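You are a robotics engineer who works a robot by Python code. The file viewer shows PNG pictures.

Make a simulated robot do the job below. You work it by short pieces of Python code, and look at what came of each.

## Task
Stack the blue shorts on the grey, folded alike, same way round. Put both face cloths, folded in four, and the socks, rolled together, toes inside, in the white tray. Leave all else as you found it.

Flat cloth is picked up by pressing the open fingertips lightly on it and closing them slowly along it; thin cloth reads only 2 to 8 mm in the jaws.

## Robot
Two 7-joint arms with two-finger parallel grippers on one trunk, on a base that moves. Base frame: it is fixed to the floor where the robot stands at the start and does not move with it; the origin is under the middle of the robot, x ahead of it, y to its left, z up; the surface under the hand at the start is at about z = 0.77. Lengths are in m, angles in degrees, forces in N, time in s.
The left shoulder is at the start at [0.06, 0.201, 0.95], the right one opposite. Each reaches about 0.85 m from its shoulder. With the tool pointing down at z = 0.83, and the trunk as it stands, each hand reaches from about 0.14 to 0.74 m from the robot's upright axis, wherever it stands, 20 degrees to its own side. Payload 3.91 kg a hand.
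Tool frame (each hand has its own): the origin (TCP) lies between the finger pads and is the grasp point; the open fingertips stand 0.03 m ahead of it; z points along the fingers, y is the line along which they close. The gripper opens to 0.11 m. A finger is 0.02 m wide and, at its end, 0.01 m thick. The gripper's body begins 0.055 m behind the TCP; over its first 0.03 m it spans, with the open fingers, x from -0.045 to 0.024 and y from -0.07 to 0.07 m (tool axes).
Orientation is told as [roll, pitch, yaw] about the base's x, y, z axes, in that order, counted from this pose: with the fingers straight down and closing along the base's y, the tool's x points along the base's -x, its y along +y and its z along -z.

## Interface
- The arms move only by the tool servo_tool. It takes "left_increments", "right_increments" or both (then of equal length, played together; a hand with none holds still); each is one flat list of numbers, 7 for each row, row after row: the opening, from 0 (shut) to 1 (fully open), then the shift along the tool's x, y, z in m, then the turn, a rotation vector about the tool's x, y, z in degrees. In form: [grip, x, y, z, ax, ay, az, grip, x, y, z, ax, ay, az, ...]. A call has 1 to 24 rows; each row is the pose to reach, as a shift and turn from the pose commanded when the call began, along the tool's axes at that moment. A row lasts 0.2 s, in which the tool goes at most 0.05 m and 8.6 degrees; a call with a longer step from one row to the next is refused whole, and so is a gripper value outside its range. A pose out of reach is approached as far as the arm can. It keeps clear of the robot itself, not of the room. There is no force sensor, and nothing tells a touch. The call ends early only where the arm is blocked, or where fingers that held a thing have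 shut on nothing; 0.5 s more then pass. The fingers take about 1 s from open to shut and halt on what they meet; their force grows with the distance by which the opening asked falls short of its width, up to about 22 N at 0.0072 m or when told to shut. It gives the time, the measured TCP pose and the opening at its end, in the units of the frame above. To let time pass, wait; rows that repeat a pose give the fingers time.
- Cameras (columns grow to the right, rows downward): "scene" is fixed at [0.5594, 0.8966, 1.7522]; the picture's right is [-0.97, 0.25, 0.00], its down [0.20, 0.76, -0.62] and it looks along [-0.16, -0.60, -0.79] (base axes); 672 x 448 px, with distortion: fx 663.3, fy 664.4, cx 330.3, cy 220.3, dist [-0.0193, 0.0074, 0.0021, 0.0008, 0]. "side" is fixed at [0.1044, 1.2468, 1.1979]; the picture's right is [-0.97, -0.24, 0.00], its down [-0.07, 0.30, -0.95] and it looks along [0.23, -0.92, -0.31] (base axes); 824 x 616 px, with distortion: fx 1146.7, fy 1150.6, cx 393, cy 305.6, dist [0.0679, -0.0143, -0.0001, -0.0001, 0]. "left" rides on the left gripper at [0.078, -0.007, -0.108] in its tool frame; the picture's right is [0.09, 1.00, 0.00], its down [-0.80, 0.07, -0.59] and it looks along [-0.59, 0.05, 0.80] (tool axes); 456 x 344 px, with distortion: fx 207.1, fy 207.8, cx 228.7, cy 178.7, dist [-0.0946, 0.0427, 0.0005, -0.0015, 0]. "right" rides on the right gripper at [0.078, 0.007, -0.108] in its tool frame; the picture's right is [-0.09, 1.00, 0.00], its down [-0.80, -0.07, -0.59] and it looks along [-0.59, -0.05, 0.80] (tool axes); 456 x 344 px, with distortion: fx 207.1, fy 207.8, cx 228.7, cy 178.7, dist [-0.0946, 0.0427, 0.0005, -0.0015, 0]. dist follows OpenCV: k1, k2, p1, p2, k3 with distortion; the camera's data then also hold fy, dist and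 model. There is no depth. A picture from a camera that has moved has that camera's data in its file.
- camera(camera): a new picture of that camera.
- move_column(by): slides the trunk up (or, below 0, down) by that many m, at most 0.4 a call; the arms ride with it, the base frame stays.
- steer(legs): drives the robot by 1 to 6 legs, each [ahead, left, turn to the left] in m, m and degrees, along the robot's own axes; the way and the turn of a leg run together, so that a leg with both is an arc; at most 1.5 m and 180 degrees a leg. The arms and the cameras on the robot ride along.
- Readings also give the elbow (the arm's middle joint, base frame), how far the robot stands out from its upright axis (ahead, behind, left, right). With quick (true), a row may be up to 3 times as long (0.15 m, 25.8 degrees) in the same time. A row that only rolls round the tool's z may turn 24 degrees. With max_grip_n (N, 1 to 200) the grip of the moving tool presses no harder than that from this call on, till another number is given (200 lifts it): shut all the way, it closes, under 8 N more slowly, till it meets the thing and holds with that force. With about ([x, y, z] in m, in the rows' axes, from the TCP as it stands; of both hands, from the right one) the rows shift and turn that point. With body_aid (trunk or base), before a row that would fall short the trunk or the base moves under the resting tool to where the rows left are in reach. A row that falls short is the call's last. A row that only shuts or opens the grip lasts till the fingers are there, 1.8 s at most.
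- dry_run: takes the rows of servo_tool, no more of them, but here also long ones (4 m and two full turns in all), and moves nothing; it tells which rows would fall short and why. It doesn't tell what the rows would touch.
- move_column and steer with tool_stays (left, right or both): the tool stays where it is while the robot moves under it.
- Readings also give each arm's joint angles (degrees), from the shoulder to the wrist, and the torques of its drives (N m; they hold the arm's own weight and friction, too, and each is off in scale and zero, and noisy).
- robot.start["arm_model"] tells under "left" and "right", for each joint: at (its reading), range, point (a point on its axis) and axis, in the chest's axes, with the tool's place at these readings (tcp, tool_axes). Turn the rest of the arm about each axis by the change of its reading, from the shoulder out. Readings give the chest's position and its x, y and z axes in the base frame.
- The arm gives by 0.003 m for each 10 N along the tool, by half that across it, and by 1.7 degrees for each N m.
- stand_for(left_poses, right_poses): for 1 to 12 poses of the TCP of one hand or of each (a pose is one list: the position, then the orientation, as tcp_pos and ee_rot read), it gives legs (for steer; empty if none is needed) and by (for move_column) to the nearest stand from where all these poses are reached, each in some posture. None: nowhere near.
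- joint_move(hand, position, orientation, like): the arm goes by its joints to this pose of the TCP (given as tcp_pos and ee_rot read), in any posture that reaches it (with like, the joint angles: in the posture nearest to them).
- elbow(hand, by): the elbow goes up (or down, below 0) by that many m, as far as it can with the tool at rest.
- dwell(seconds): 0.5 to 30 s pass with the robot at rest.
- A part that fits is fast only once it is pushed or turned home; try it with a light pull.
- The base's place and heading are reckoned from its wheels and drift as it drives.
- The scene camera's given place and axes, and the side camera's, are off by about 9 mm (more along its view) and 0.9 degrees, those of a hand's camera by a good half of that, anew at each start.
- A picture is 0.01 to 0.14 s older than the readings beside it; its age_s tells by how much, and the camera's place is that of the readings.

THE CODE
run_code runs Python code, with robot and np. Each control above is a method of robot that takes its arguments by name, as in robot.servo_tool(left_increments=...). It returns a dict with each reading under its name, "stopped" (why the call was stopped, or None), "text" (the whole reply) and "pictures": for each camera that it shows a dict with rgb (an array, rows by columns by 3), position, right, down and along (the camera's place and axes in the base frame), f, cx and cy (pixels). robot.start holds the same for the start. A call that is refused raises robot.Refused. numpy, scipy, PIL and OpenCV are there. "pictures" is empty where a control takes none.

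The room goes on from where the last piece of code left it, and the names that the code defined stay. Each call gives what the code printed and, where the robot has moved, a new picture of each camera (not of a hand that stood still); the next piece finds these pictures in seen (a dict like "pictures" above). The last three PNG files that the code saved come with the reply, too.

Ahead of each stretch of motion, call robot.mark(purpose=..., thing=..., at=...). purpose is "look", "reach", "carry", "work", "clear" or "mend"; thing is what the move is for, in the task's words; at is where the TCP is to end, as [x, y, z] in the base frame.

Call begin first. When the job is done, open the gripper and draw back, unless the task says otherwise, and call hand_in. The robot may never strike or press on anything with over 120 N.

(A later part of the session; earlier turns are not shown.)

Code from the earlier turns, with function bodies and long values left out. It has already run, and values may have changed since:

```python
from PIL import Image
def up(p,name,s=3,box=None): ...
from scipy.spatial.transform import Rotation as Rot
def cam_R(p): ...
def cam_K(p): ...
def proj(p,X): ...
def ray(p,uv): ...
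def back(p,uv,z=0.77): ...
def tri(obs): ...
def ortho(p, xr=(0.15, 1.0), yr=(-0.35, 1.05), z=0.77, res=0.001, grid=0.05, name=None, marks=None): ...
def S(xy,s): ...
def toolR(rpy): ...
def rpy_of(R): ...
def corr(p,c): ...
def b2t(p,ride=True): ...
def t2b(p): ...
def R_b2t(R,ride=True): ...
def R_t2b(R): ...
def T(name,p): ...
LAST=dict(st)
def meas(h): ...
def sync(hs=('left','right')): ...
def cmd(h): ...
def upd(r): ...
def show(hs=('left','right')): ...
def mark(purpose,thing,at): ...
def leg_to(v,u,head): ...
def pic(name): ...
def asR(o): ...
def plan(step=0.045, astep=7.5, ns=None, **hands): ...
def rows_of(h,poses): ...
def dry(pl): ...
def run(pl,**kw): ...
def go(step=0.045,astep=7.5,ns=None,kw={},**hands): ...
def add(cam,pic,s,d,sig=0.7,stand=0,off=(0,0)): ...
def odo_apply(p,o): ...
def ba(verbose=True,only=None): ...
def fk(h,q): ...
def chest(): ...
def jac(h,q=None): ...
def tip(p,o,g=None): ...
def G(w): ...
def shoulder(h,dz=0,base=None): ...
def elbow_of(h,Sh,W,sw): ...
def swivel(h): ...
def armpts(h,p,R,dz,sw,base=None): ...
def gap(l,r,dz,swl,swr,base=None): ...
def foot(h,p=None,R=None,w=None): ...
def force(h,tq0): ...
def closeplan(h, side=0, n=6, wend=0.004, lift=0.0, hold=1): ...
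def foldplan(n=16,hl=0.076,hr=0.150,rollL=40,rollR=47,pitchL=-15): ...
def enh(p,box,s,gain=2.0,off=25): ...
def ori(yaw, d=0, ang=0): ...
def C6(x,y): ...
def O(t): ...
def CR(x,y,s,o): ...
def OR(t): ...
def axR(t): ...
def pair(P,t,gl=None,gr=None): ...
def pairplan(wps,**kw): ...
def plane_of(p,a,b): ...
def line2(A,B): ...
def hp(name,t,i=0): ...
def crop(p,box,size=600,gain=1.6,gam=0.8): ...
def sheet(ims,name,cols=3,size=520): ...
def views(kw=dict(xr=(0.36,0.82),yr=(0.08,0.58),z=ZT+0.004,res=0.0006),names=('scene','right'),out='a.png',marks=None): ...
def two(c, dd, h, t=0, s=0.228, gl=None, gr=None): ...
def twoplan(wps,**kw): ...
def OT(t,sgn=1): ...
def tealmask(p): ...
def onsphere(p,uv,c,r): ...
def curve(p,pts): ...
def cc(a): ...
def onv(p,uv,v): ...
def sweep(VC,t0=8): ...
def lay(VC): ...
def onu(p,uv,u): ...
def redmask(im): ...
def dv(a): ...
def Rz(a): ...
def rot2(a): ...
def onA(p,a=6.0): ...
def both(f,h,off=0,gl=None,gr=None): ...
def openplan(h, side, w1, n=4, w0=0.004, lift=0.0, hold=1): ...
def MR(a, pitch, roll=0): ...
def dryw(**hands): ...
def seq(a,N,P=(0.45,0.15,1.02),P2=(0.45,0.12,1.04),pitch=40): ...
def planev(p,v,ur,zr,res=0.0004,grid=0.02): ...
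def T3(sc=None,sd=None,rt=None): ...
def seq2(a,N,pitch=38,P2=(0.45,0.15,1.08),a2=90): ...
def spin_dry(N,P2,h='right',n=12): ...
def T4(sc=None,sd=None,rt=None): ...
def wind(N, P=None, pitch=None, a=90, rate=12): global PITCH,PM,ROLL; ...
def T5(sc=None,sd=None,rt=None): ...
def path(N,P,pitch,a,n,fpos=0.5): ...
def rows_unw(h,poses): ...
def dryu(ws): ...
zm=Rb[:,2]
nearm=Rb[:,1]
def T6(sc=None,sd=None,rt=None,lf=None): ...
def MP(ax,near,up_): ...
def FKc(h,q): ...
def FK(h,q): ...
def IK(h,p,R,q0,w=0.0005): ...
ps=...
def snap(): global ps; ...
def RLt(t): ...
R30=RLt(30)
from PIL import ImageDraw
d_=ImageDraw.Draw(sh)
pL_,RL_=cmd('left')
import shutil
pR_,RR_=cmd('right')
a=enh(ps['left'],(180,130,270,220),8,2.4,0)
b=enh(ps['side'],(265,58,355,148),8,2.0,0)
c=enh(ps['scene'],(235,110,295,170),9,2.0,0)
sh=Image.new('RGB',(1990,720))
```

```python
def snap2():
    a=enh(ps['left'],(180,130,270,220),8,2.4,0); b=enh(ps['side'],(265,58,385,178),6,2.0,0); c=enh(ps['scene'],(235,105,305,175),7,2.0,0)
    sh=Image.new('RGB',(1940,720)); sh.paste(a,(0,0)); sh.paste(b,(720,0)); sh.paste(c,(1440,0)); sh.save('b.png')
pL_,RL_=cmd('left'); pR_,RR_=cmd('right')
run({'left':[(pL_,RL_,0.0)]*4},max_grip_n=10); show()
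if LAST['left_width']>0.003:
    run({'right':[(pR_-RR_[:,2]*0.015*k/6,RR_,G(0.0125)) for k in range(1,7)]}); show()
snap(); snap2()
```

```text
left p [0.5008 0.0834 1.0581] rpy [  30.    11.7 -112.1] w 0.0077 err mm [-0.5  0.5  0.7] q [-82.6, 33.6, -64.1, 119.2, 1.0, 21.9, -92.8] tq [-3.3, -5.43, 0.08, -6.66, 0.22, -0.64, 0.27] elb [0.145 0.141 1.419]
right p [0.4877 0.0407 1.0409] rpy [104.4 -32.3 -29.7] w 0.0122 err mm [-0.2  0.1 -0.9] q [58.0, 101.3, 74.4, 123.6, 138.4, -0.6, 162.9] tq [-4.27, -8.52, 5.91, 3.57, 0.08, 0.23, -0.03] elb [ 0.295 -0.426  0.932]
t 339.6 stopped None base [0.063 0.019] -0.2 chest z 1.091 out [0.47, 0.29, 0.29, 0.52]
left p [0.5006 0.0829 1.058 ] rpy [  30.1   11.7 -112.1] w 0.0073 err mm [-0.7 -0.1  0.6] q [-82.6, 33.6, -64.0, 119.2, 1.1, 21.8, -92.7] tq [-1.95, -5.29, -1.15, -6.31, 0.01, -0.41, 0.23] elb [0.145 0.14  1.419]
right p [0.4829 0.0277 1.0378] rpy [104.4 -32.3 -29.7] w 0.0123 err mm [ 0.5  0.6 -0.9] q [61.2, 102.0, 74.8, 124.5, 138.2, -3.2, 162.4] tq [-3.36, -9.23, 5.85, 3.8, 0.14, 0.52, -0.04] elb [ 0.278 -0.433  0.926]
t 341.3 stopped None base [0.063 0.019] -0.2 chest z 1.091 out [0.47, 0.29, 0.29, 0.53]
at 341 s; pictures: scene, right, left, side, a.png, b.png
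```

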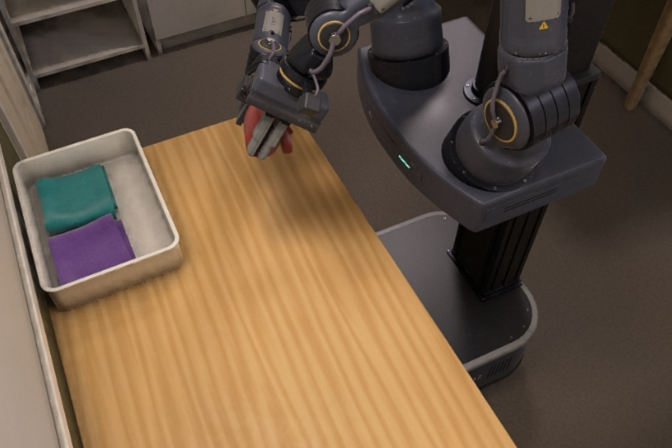

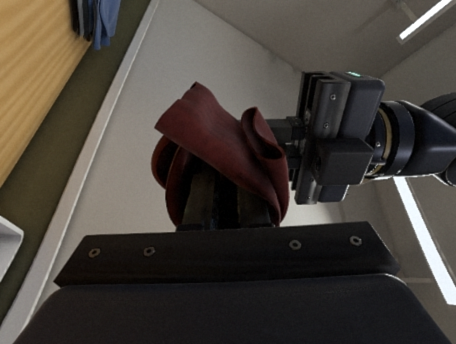

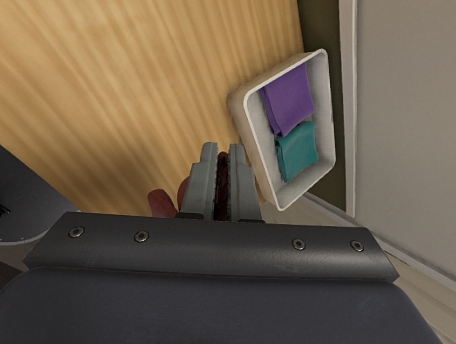

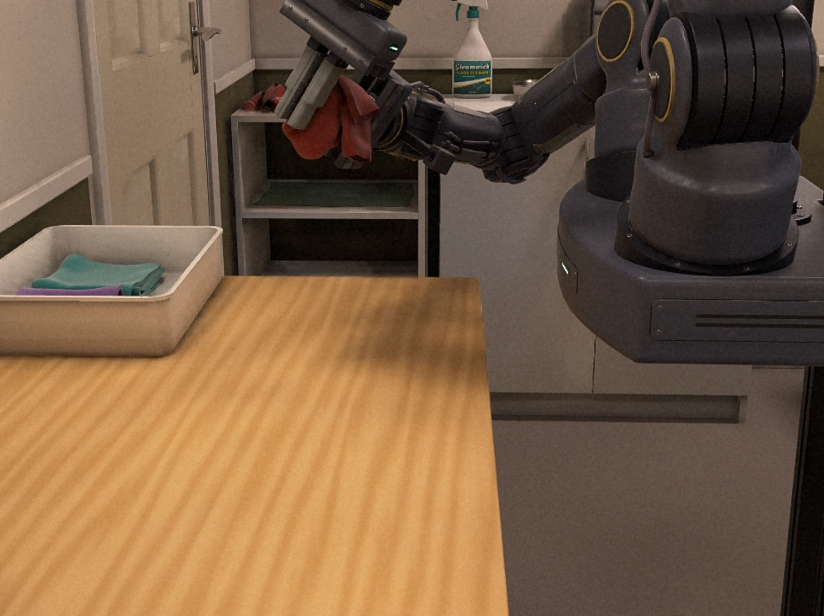

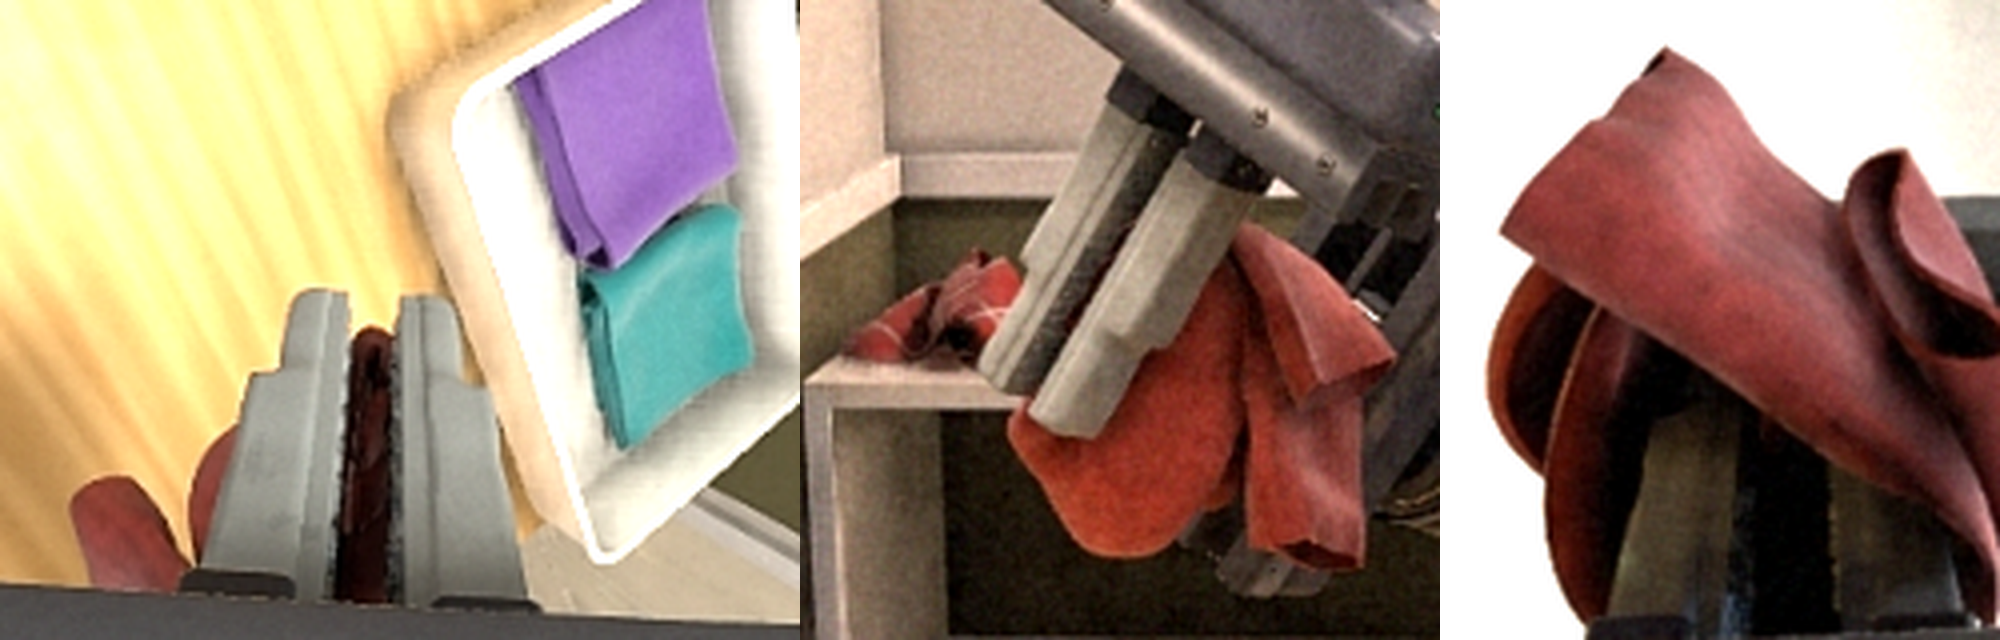

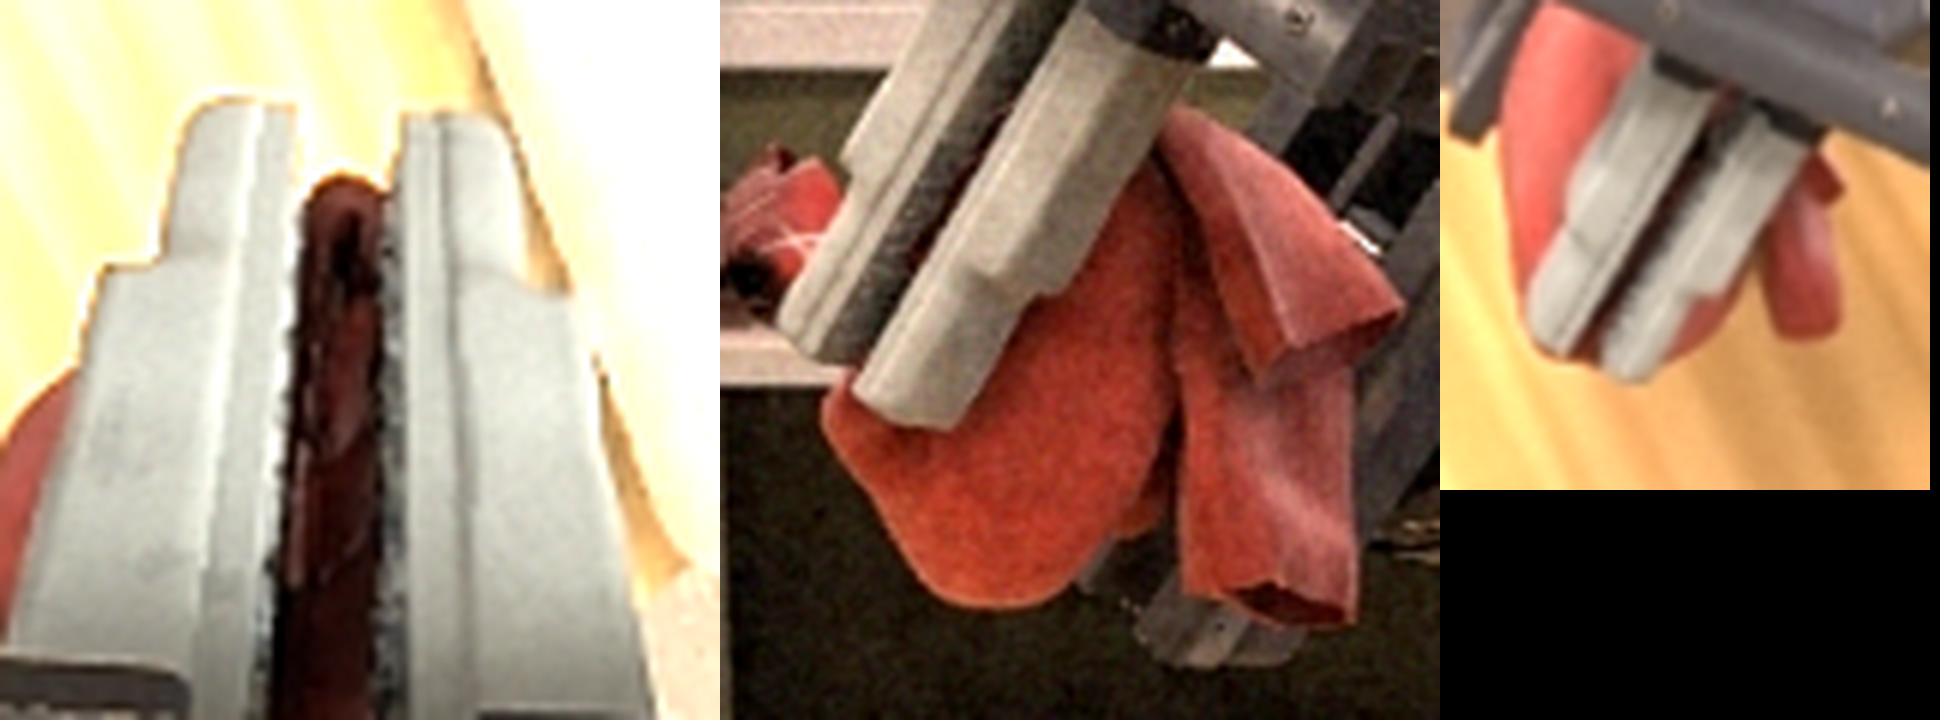

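```python
pL_,RL_=cmd('left'); pR_,RR_=cmd('right')
G0=pL_+0.007*RL_[:,2]; print('G0',G0)
def tiltw(s,dp,shift,wd):
    Q=Rot.from_rotvec(nearm*np.radians(dp*s)).as_matrix(); Gs=G0+np.array(shift)*s
    return (Gs+Q@(pL_-G0),Q@RL_,0.0),(Gs+Q@(pR_-RR_[:,2]*wd-G0),Q@RR_,G(0.0125))
print(np.round(Rot.from_rotvec(nearm*np.radians(27)).as_matrix()@zm,3))
DP=27; SH=(0.03,0.04,-0.04)
ws=[tiltw(k/7,DP,SH,0.02*k/7) for k in range(1,8)]
wsf=ws+[tiltw(1,DP,SH,0.02+0.06*k/6) for k in range(1,7)]
r=dry({'left':[w[0] for w in wsf],'right':[w[1] for w in wsf]})
if 'every row' in r['text'] and (Rot.from_rotvec(nearm*np.radians(27)).as_matrix()@zm)[2]<0:
    mark('clear','socks, roll',wsf[-1][1][0])
    run({'left':[w[0] for w in ws],'right':[w[1] for w in ws]}); show()
    ps={n:pic(n) for n in ('scene','side','right','left')}
    b=enh(ps['side'],(215,60,375,220),5,1.8,0); c=enh(ps['right'],(140,70,300,230),5,2.4,0)
    Image.fromarray(np.hstack([np.array(x) for x in (b,c)])).save('a.png')
```

```text
G0 [0.50497676 0.08281617 1.05147562]
[ 0.362  0.896 -0.259]
DRY n=13: every row is in reach
left p [0.5315 0.1254 1.018 ] rpy [  30.1  -15.1 -112.3] w 0.0072 err mm [-0.8 -0.2  0.7] q [-25.0, 21.7, -21.0, 116.1, 26.9, 22.5, -128.2] tq [-3.69, -8.5, 1.29, -5.49, 0.27, -0.25, 0.32] elb [0.236 0.276 1.404]
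right p [0.5055 0.0509 1.0323] rpy [ 72.1 -31.7 -12.2] w 0.0123 err mm [ 0.   1.1 -0.3] q [39.5, 60.8, 62.6, 122.4, 162.4, 6.0, 173.6] tq [-4.23, -11.19, 6.31, -1.56, 0.03, 0.51, 0.0] elb [ 0.347 -0.418  1.182]
t 343.4 stopped None base [0.063 0.019] -0.2 chest z 1.091 out [0.51, 0.29, 0.32, 0.51]
at 343 s; pictures: scene, right, left, side, a.png
```

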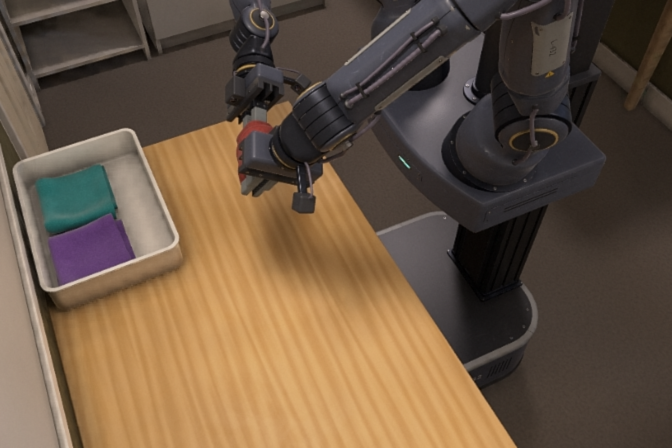

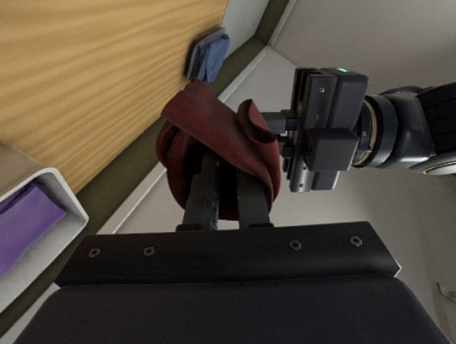

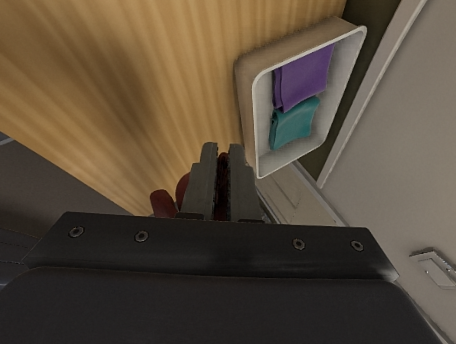

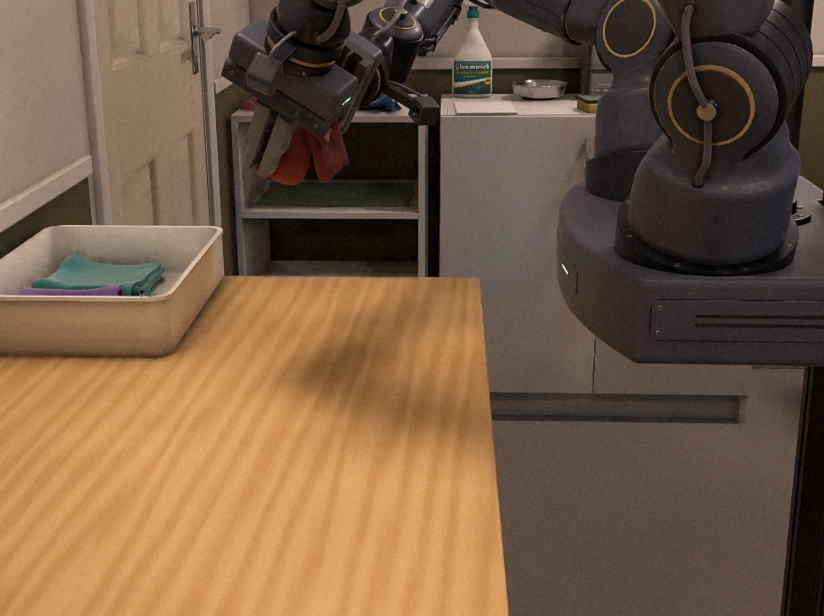

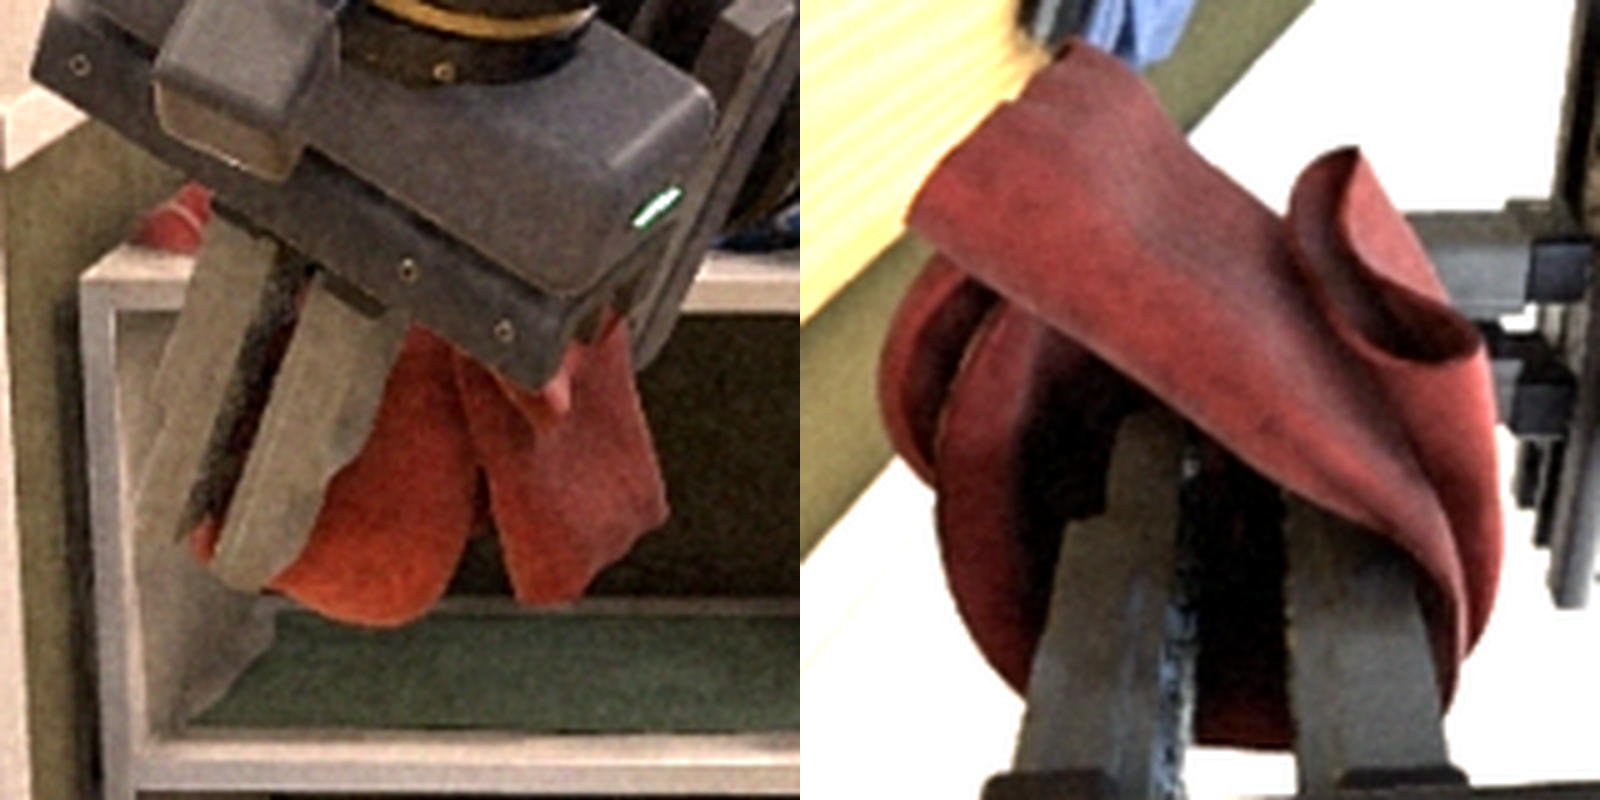

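```python
ws=[tiltw(1,DP,SH,0.02+0.066*k/9) for k in range(1,10)]
run({'right':[w[1] for w in ws]}); show()
ps={n:pic(n) for n in ('scene','side','right','left')}
b=enh(ps['side'],(215,60,375,220),5,1.8,0); c=enh(ps['right'],(170,70,300,200),6,2.6,0); a=enh(ps['scene'],(215,100,295,210),5,2.0,0)
sh=Image.new('RGB',(1990,800)); sh.paste(b,(0,0)); sh.paste(c,(800,0)); sh.paste(a,(1585,0)); sh.save('a.png')
```

```text
left p [0.5315 0.1252 1.0174] rpy [  30.1  -15.  -112.2] w 0.0072 err mm [-0.8 -0.4  0.1] q [-25.0, 21.8, -21.0, 116.1, 26.9, 22.4, -128.1] tq [-3.28, -7.85, 1.84, -5.84, 0.35, -0.22, 0.32] elb [0.236 0.276 1.404]
right p [ 0.4814 -0.0082  1.0491] rpy [ 72.1 -31.7 -12.1] w 0.0123 err mm [-0.2  1.1 -0.6] q [55.3, 58.0, 72.1, 127.9, 161.5, -2.6, 173.1] tq [-2.61, -10.31, 6.06, -1.62, 0.11, 0.57, -0.08] elb [ 0.282 -0.467  1.179]
t 345.8 stopped None base [0.063 0.019] -0.2 chest z 1.091 out [0.5, 0.29, 0.32, 0.56]
at 346 s; pictures: scene, right, side, a.png
```

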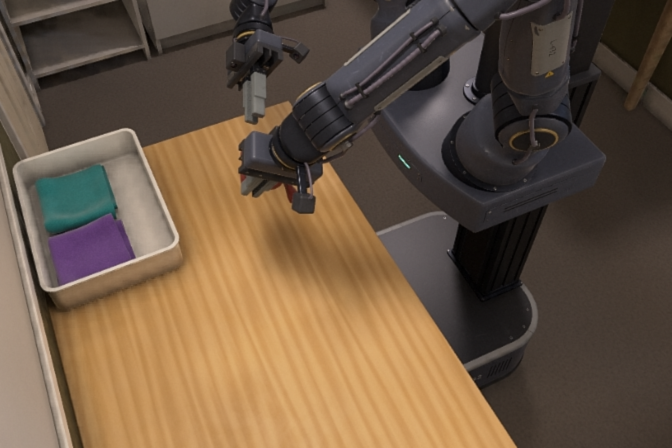

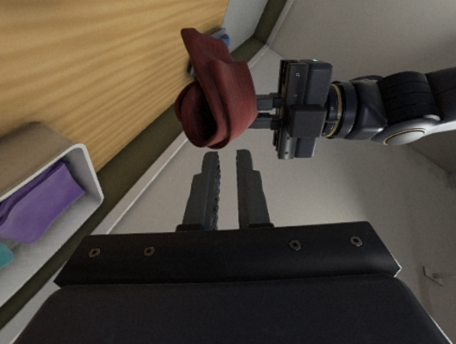

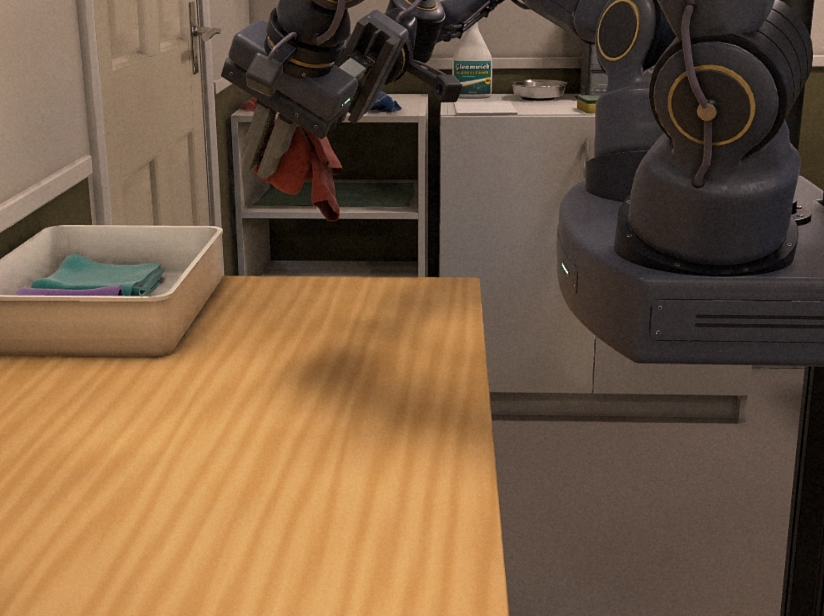

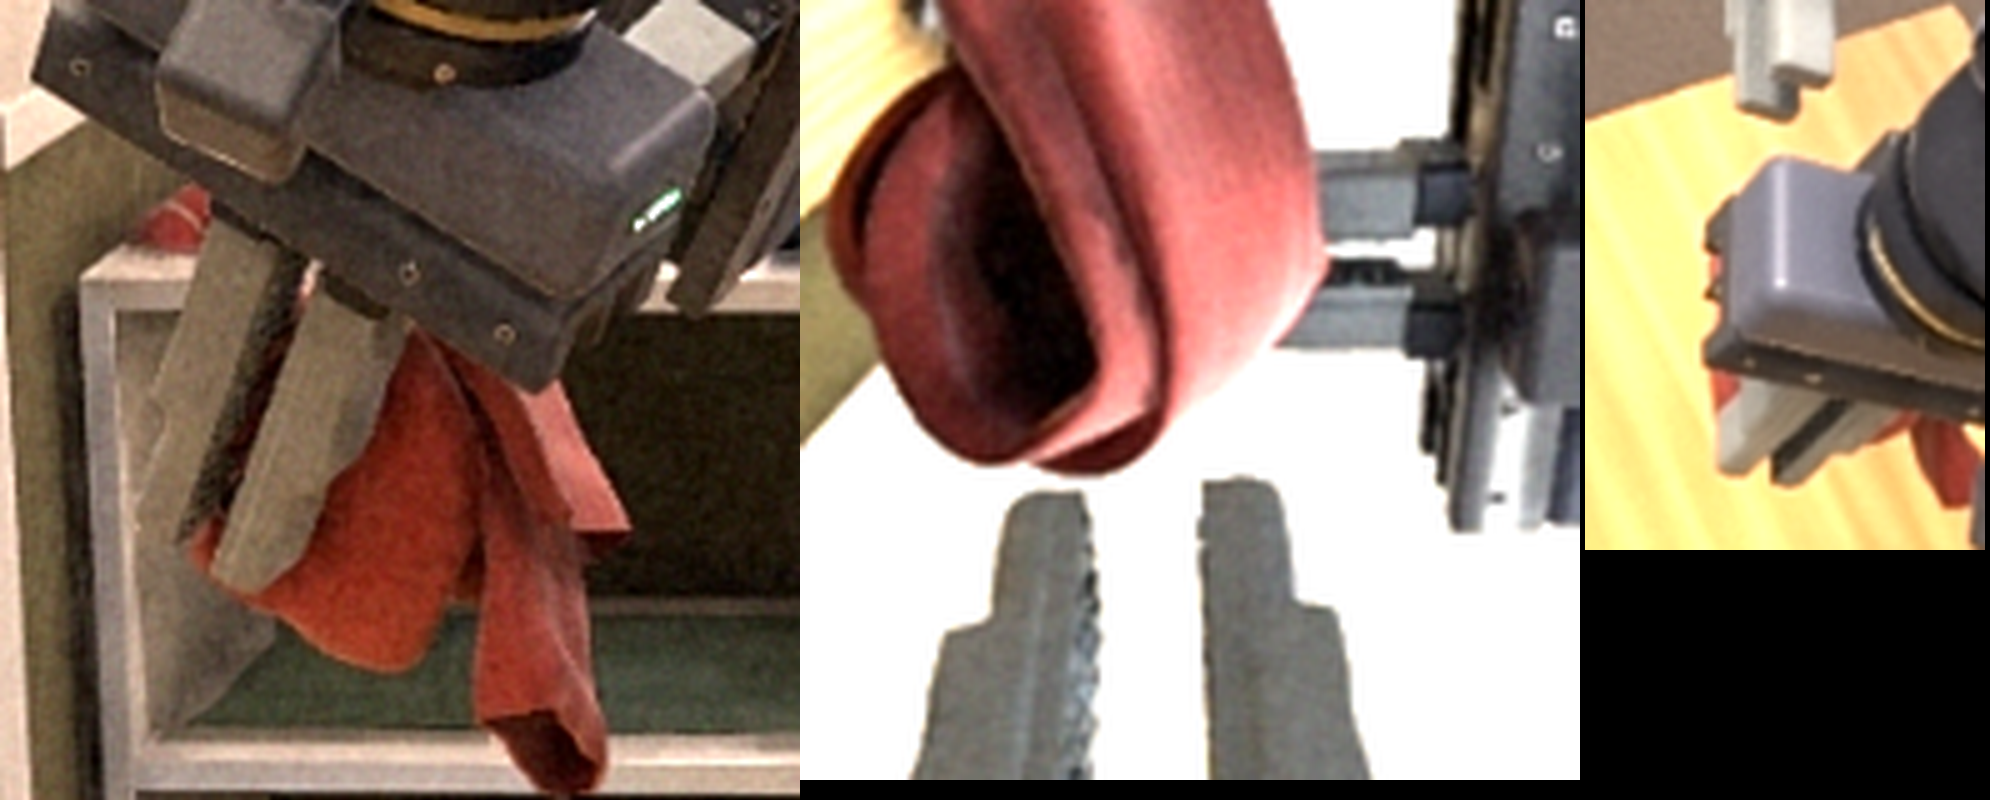

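```python
pL_,RL_=meas('left'); Gp=pL_+0.007*RL_[:,2]; za=RL_[:,0]; upa=np.cross(za,nearm); upa*=np.sign(upa[2]); print(Gp,za,upa)
b=enh(ps['side'],(235,100,360,230),7,2.0,0); c=enh(ps['right'],(160,20,290,150),7,2.6,0)
sh=Image.new('RGB',(1800,910)); sh.paste(b,(0,0)); sh.paste(c,(880,0)); d_=ImageDraw.Draw(sh)
for ax,col in ((-0.02,(0,255,0)),(-0.05,(255,255,0)),(-0.08,(0,255,255))):
    ring=np.array([Gp+za*ax+0.03*(np.cos(t)*nearm+np.sin(t)*upa) for t in np.radians(np.arange(0,360,15))]+[Gp+za*ax])
    for nm,s_,o_,x0 in (('side',7,(235,100),0),('right',7,(160,20),880)):
        for uv in proj(ps[nm],ring):
            x=(uv[0]-o_[0]+.5)*s_+x0; y=(uv[1]-o_[1]+.5)*s_; d_.ellipse([x-2,y-2,x+2,y+2],fill=col)
sh.save('a.png')
enh(ps['left'],(130,130,300,240),6,2.2,0).save('b.png')
```

```text
[0.53416791 0.1224166  1.0115503 ] [ 0.36496112  0.89432437 -0.25881905] [0.09695532 0.23997284 0.96591996]
at 346 s; pictures: a.png, b.png
```

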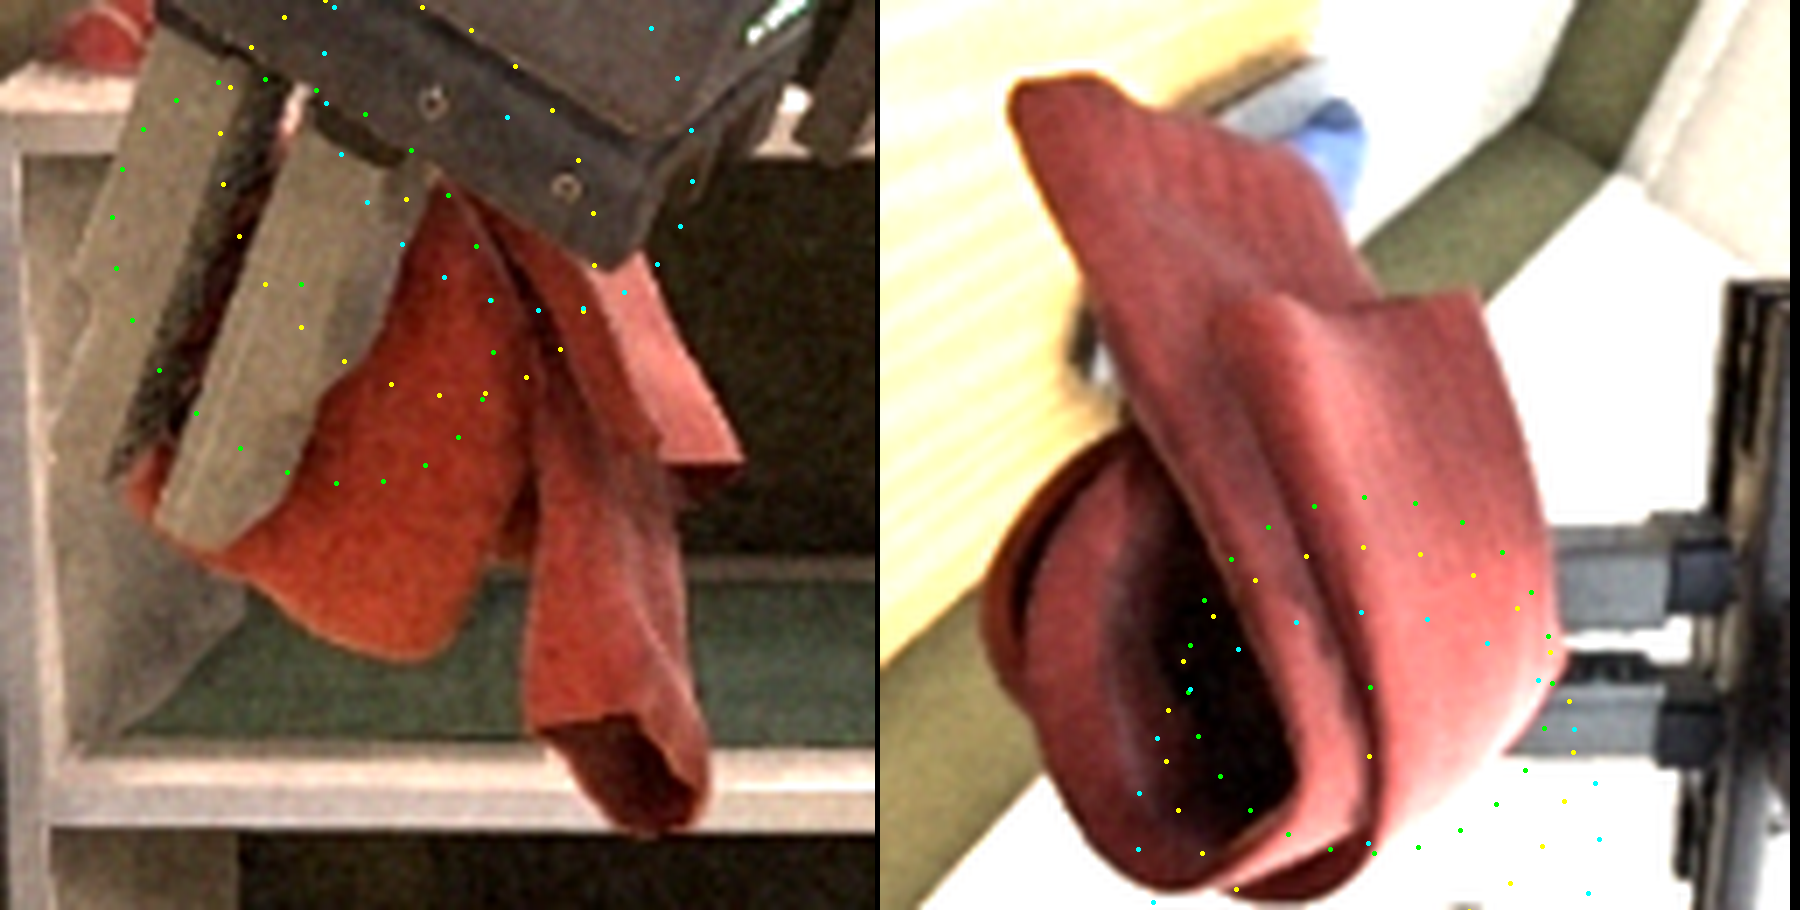

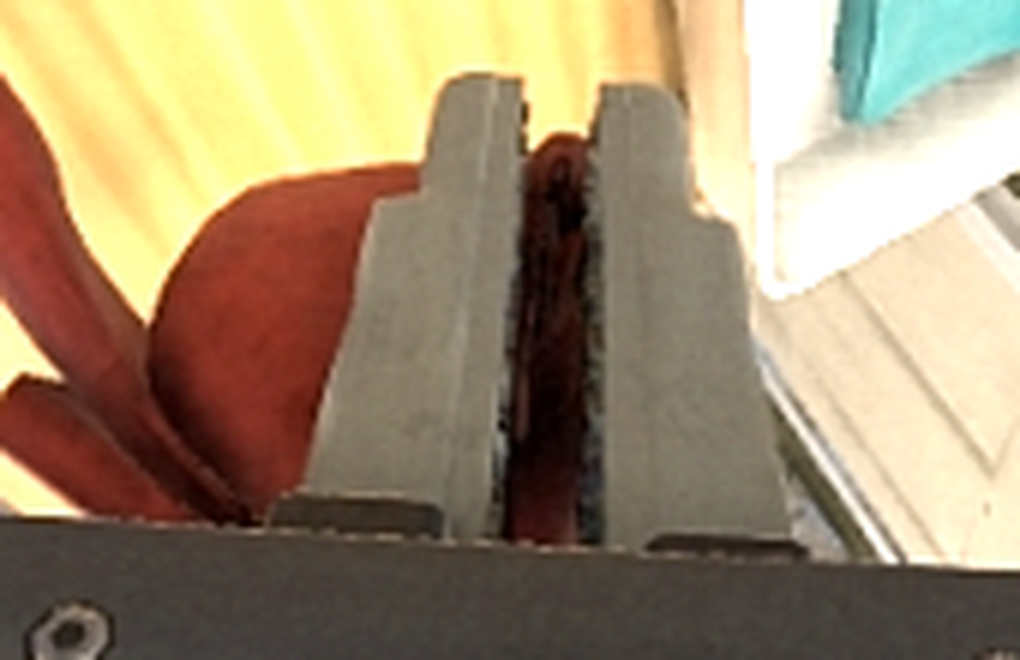

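```python
ax_h=np.r_[dv(68),0]
def T7(sd=None,rt=None,lf=None):
    obs=[]
    if sd: obs.append((ps['side'],CR(sd[0],sd[1],7,(235,100))))
    if rt: obs.append((ps['right'],CR(rt[0]-880,rt[1],7,(160,20))))
    if lf: obs.append((ps['left'],CR(lf[0],lf[1],6,(130,130))))
    X,e=tri(obs); d=X-Gp; return 'along %.3f near %.3f z %.3f'%(d@ax_h,d@nearm,d[2]),np.round(e,4)
for nm,k in dict(Bin=dict(sd=(530,728),rt=(1310,165)),Bout=dict(sd=(690,825),rt=(1015,85)),Ain=dict(sd=(660,445),rt=(1478,290)),Aout=dict(sd=(742,462),rt=(1285,295)),
  heelA=dict(sd=(410,660),rt=(985,620)),heelB=dict(sd=(520,555),rt=(1030,680))).items(): print(nm,*T7(**k))
def onplane(p,uv,n,c):
    d=ray(p,uv)[0]; return p['position']+d*((c-p['position'])@n)/(d@n)
for nm,xy,al in [('top instep edge',(1565,660),-0.035),('top instep edge',(1565,660),-0.045),('far heel edge',(1170,890),-0.08),('far heel edge',(1170,890),-0.09),('top heel edge',(1370,800),-0.095)]:
    d=onplane(ps['right'],CR(xy[0]-880,xy[1],7,(160,20)),ax_h,Gp+ax_h*al)-Gp; print(nm,'along %.3f near %.3f z %.3f'%(d@ax_h,d@nearm,d[2]))
```

```text
Bin along 0.016 near 0.057 z -0.047 [0.0032 0.0032]
Bout along -0.041 near 0.050 z -0.072 [0.0023 0.0023]
Ain along -0.013 near 0.059 z -0.011 [0.0006 0.0006]
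Aout along -0.059 near 0.048 z -0.023 [0.0011 0.0011]
heelA along -0.055 near -0.008 z -0.050 [0.0055 0.0055]
heelB along -0.076 near -0.003 z -0.036 [0.0078 0.0078]
top instep edge along -0.035 near 0.024 z 0.030
top instep edge along -0.045 near 0.026 z 0.030
far heel edge along -0.080 near -0.019 z 0.001
far heel edge along -0.090 near -0.014 z 0.003
top heel edge along -0.095 near 0.012 z 0.019
at 346 s; pictures: none, as the robot has not moved
```

```python
def GL(p,az,t,lean,g=0.0):
    za_=np.r_[dv(az)*np.cos(np.radians(lean)),-np.sin(np.radians(lean))]; ne=np.r_[dv(az+90),0]; up_=np.cross(za_,ne); up_*=np.sign(up_[2])
    c,s=np.cos(np.radians(t)),np.sin(np.radians(t)); R=np.stack([za_,-(c*ne-s*up_),-(c*up_+s*ne)],1)
    return (np.array(p,float)-0.007*R[:,2],R,g)
print(np.degrees(Rot.from_matrix(GL(Gp,68,30,15)[1].T@cmd('left')[1]).magnitude()))
pR_,RR_=cmd('right')
Rr1=tip((0.44,-0.08,1.07),MR(72,-22,400),G(0.04)); Rr2=tip((0.41,-0.14,1.09),MR(75,-28,380),G(0.07))
Lw=[GL((0.60,0.115,1.0),74,30,18),GL((0.736,0.005,0.945),90,27,22),GL((0.737,-0.01,0.865),90,25,24)]
pl=plan(step=[0.018,0.022,0.016],astep=5,left=Lw,right=[Rr1,Rr2,Rr2])
r=dry(pl)
if 'every row' in r['text']:
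    mark('carry','socks, roll',(0.70,-0.01,0.813))
    run(pl); show()
    ps={n:pic(n) for n in ('scene','side','right','left')}
    b=enh(ps['side'],(60,170,260,330),5,1.8,0); a=enh(ps['scene'],(80,150,220,310),5,1.8,0)
    Image.fromarray(np.hstack([np.array(x) for x in (b,a)])).save('a.png')
```

```text
2.1021055998430133e-14
DRY n=22: every row is in reach
left p [ 0.7328 -0.009   0.8714] rpy [ 24.9 -24.  -90.3] w 0.007 err mm [-1.3 -1.6  0.6] q [-25.1, 71.0, -23.1, 65.8, 42.0, 24.3, -102.7] tq [-5.97, -17.78, 0.66, -5.99, 0.41, -0.28, 0.29] elb [0.41  0.127 1.241]
right p [ 0.4031 -0.1649  1.1034] rpy [ 33.  -55.9  37.1] w 0.0703 err mm [ 0.   0.6 -0.7] q [93.5, 58.6, 109.5, 125.0, 155.4, -53.0, 146.9] tq [-1.35, -10.65, 5.56, -2.76, 0.59, 0.75, -0.04] elb [ 0.101 -0.515  1.157]
t 353.6 stopped None base [0.063 0.019] -0.2 chest z 1.0906 out [0.7, 0.29, 0.29, 0.61]
at 354 s; pictures: scene, right, left, side, a.png
```

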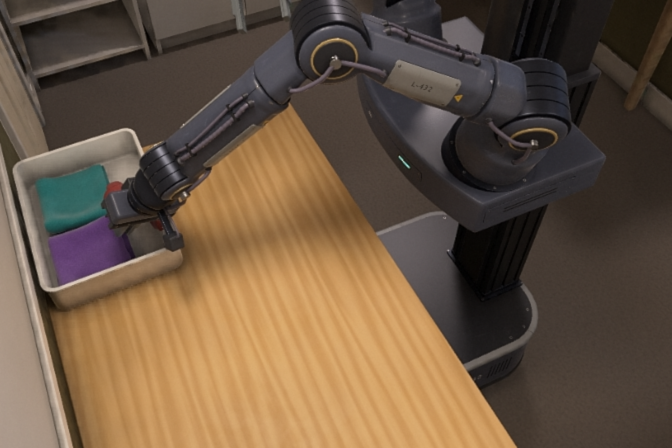

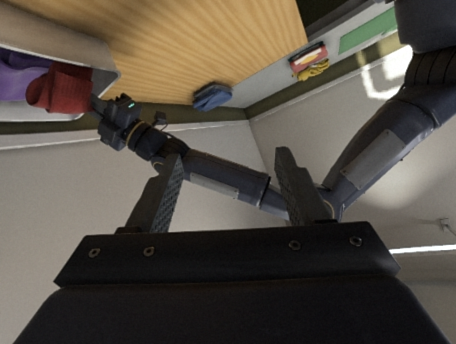

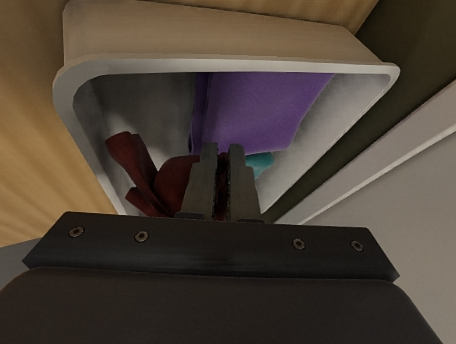

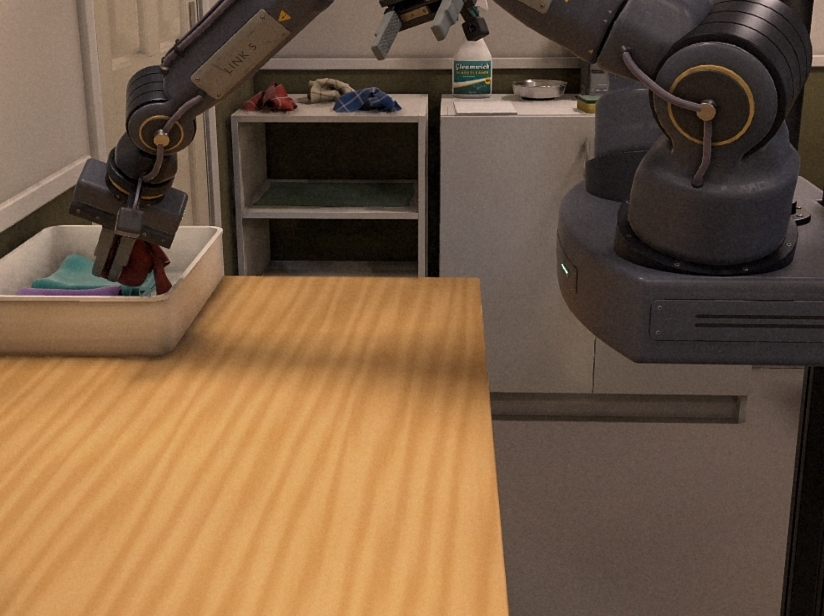

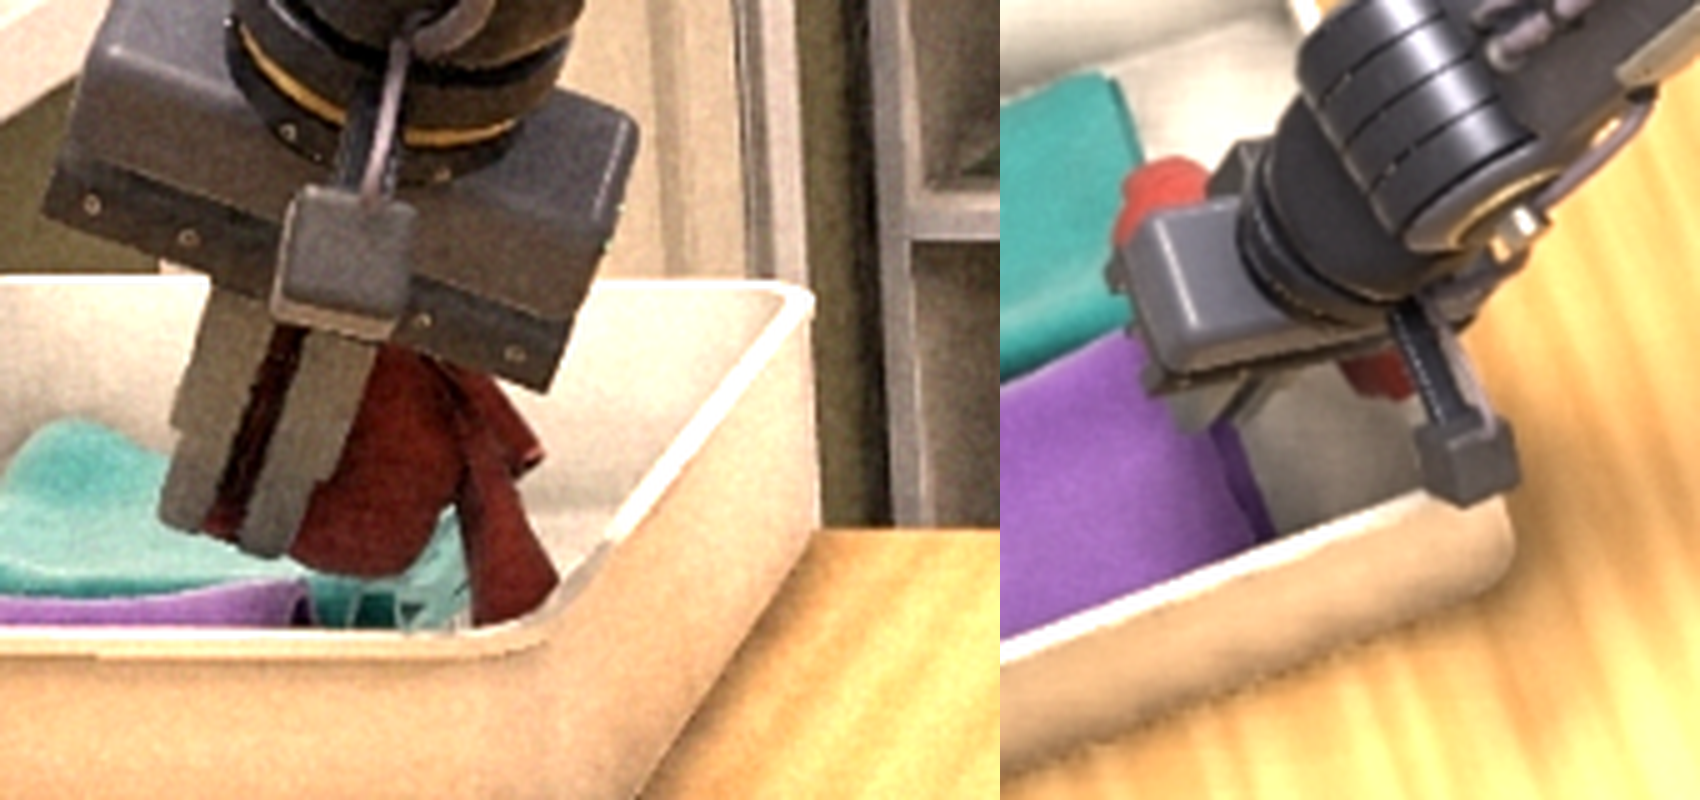

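```python
import inspect
show()
pl=plan(step=0.008,astep=4,left=[GL((0.736,-0.01,0.838),90,23,24), GL((0.710,-0.01,0.826),90,17,17), GL((0.702,-0.01,0.807),90,8,10)])
r=dry(pl)
print(r['text'][:600])
```

```text
left p [ 0.7328 -0.009   0.8714] rpy [ 24.9 -24.  -90.3] w 0.007 err mm [-1.3 -1.6  0.6] q [-25.1, 71.0, -23.1, 65.8, 42.0, 24.3, -102.7] tq [-5.97, -17.78, 0.66, -5.99, 0.41, -0.28, 0.29] elb [0.41  0.127 1.241]
right p [ 0.4031 -0.1649  1.1034] rpy [ 33.  -55.9  37.1] w 0.0703 err mm [ 0.   0.6 -0.7] q [93.5, 58.6, 109.5, 125.0, 155.4, -53.0, 146.9] tq [-1.35, -10.65, 5.56, -2.76, 0.59, 0.75, -0.04] elb [ 0.101 -0.515  1.157]
t 353.6 stopped None base [0.063 0.019] -0.2 chest z 1.0906 out [0.7, 0.29, 0.29, 0.61]
DRY n=11: every row is in reach
every row is in reach
at 357 s; pictures: scene, side
```

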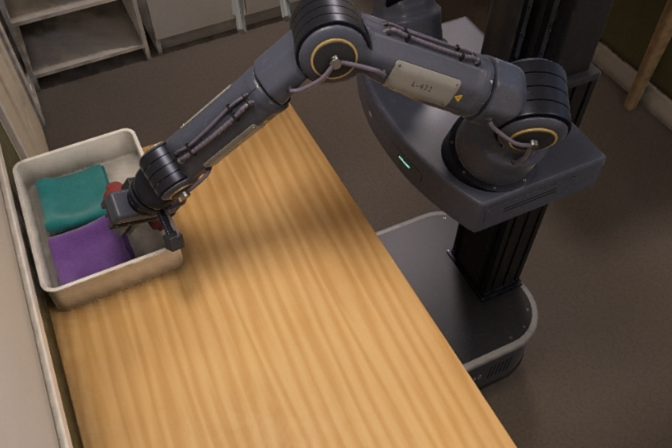

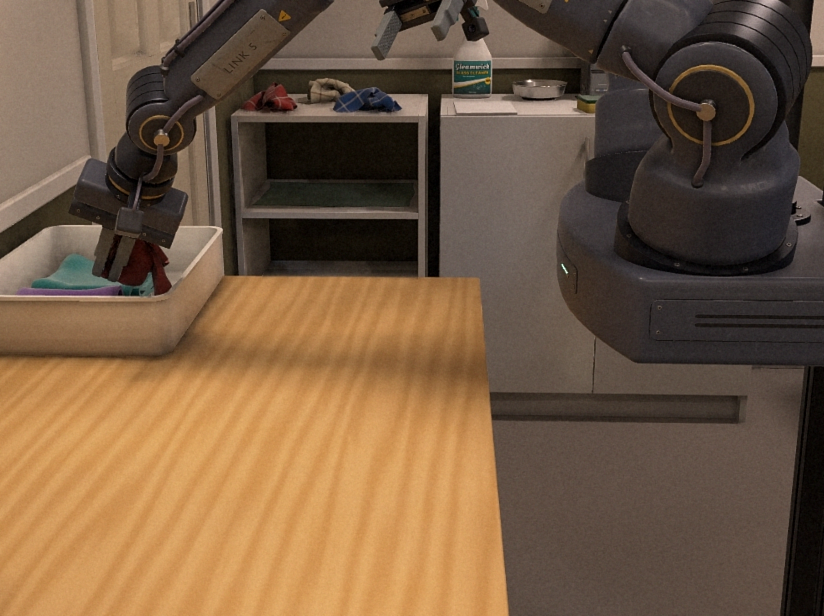

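```python
pl_=pic('left'); ps_=pic('side'); pr_=pic('right'); pc_=pic('scene')
enh(pl_,(0,0,456,344),3,1.6,5).save('a.png')
enh(ps_,(0,150,260,380),5,1.8,10).save('b.png')
enh(pc_,(0,110,220,330),5,1.6,10).save('c.png')
```

```text
at 360 s; pictures: a.png, b.png, c.png
```

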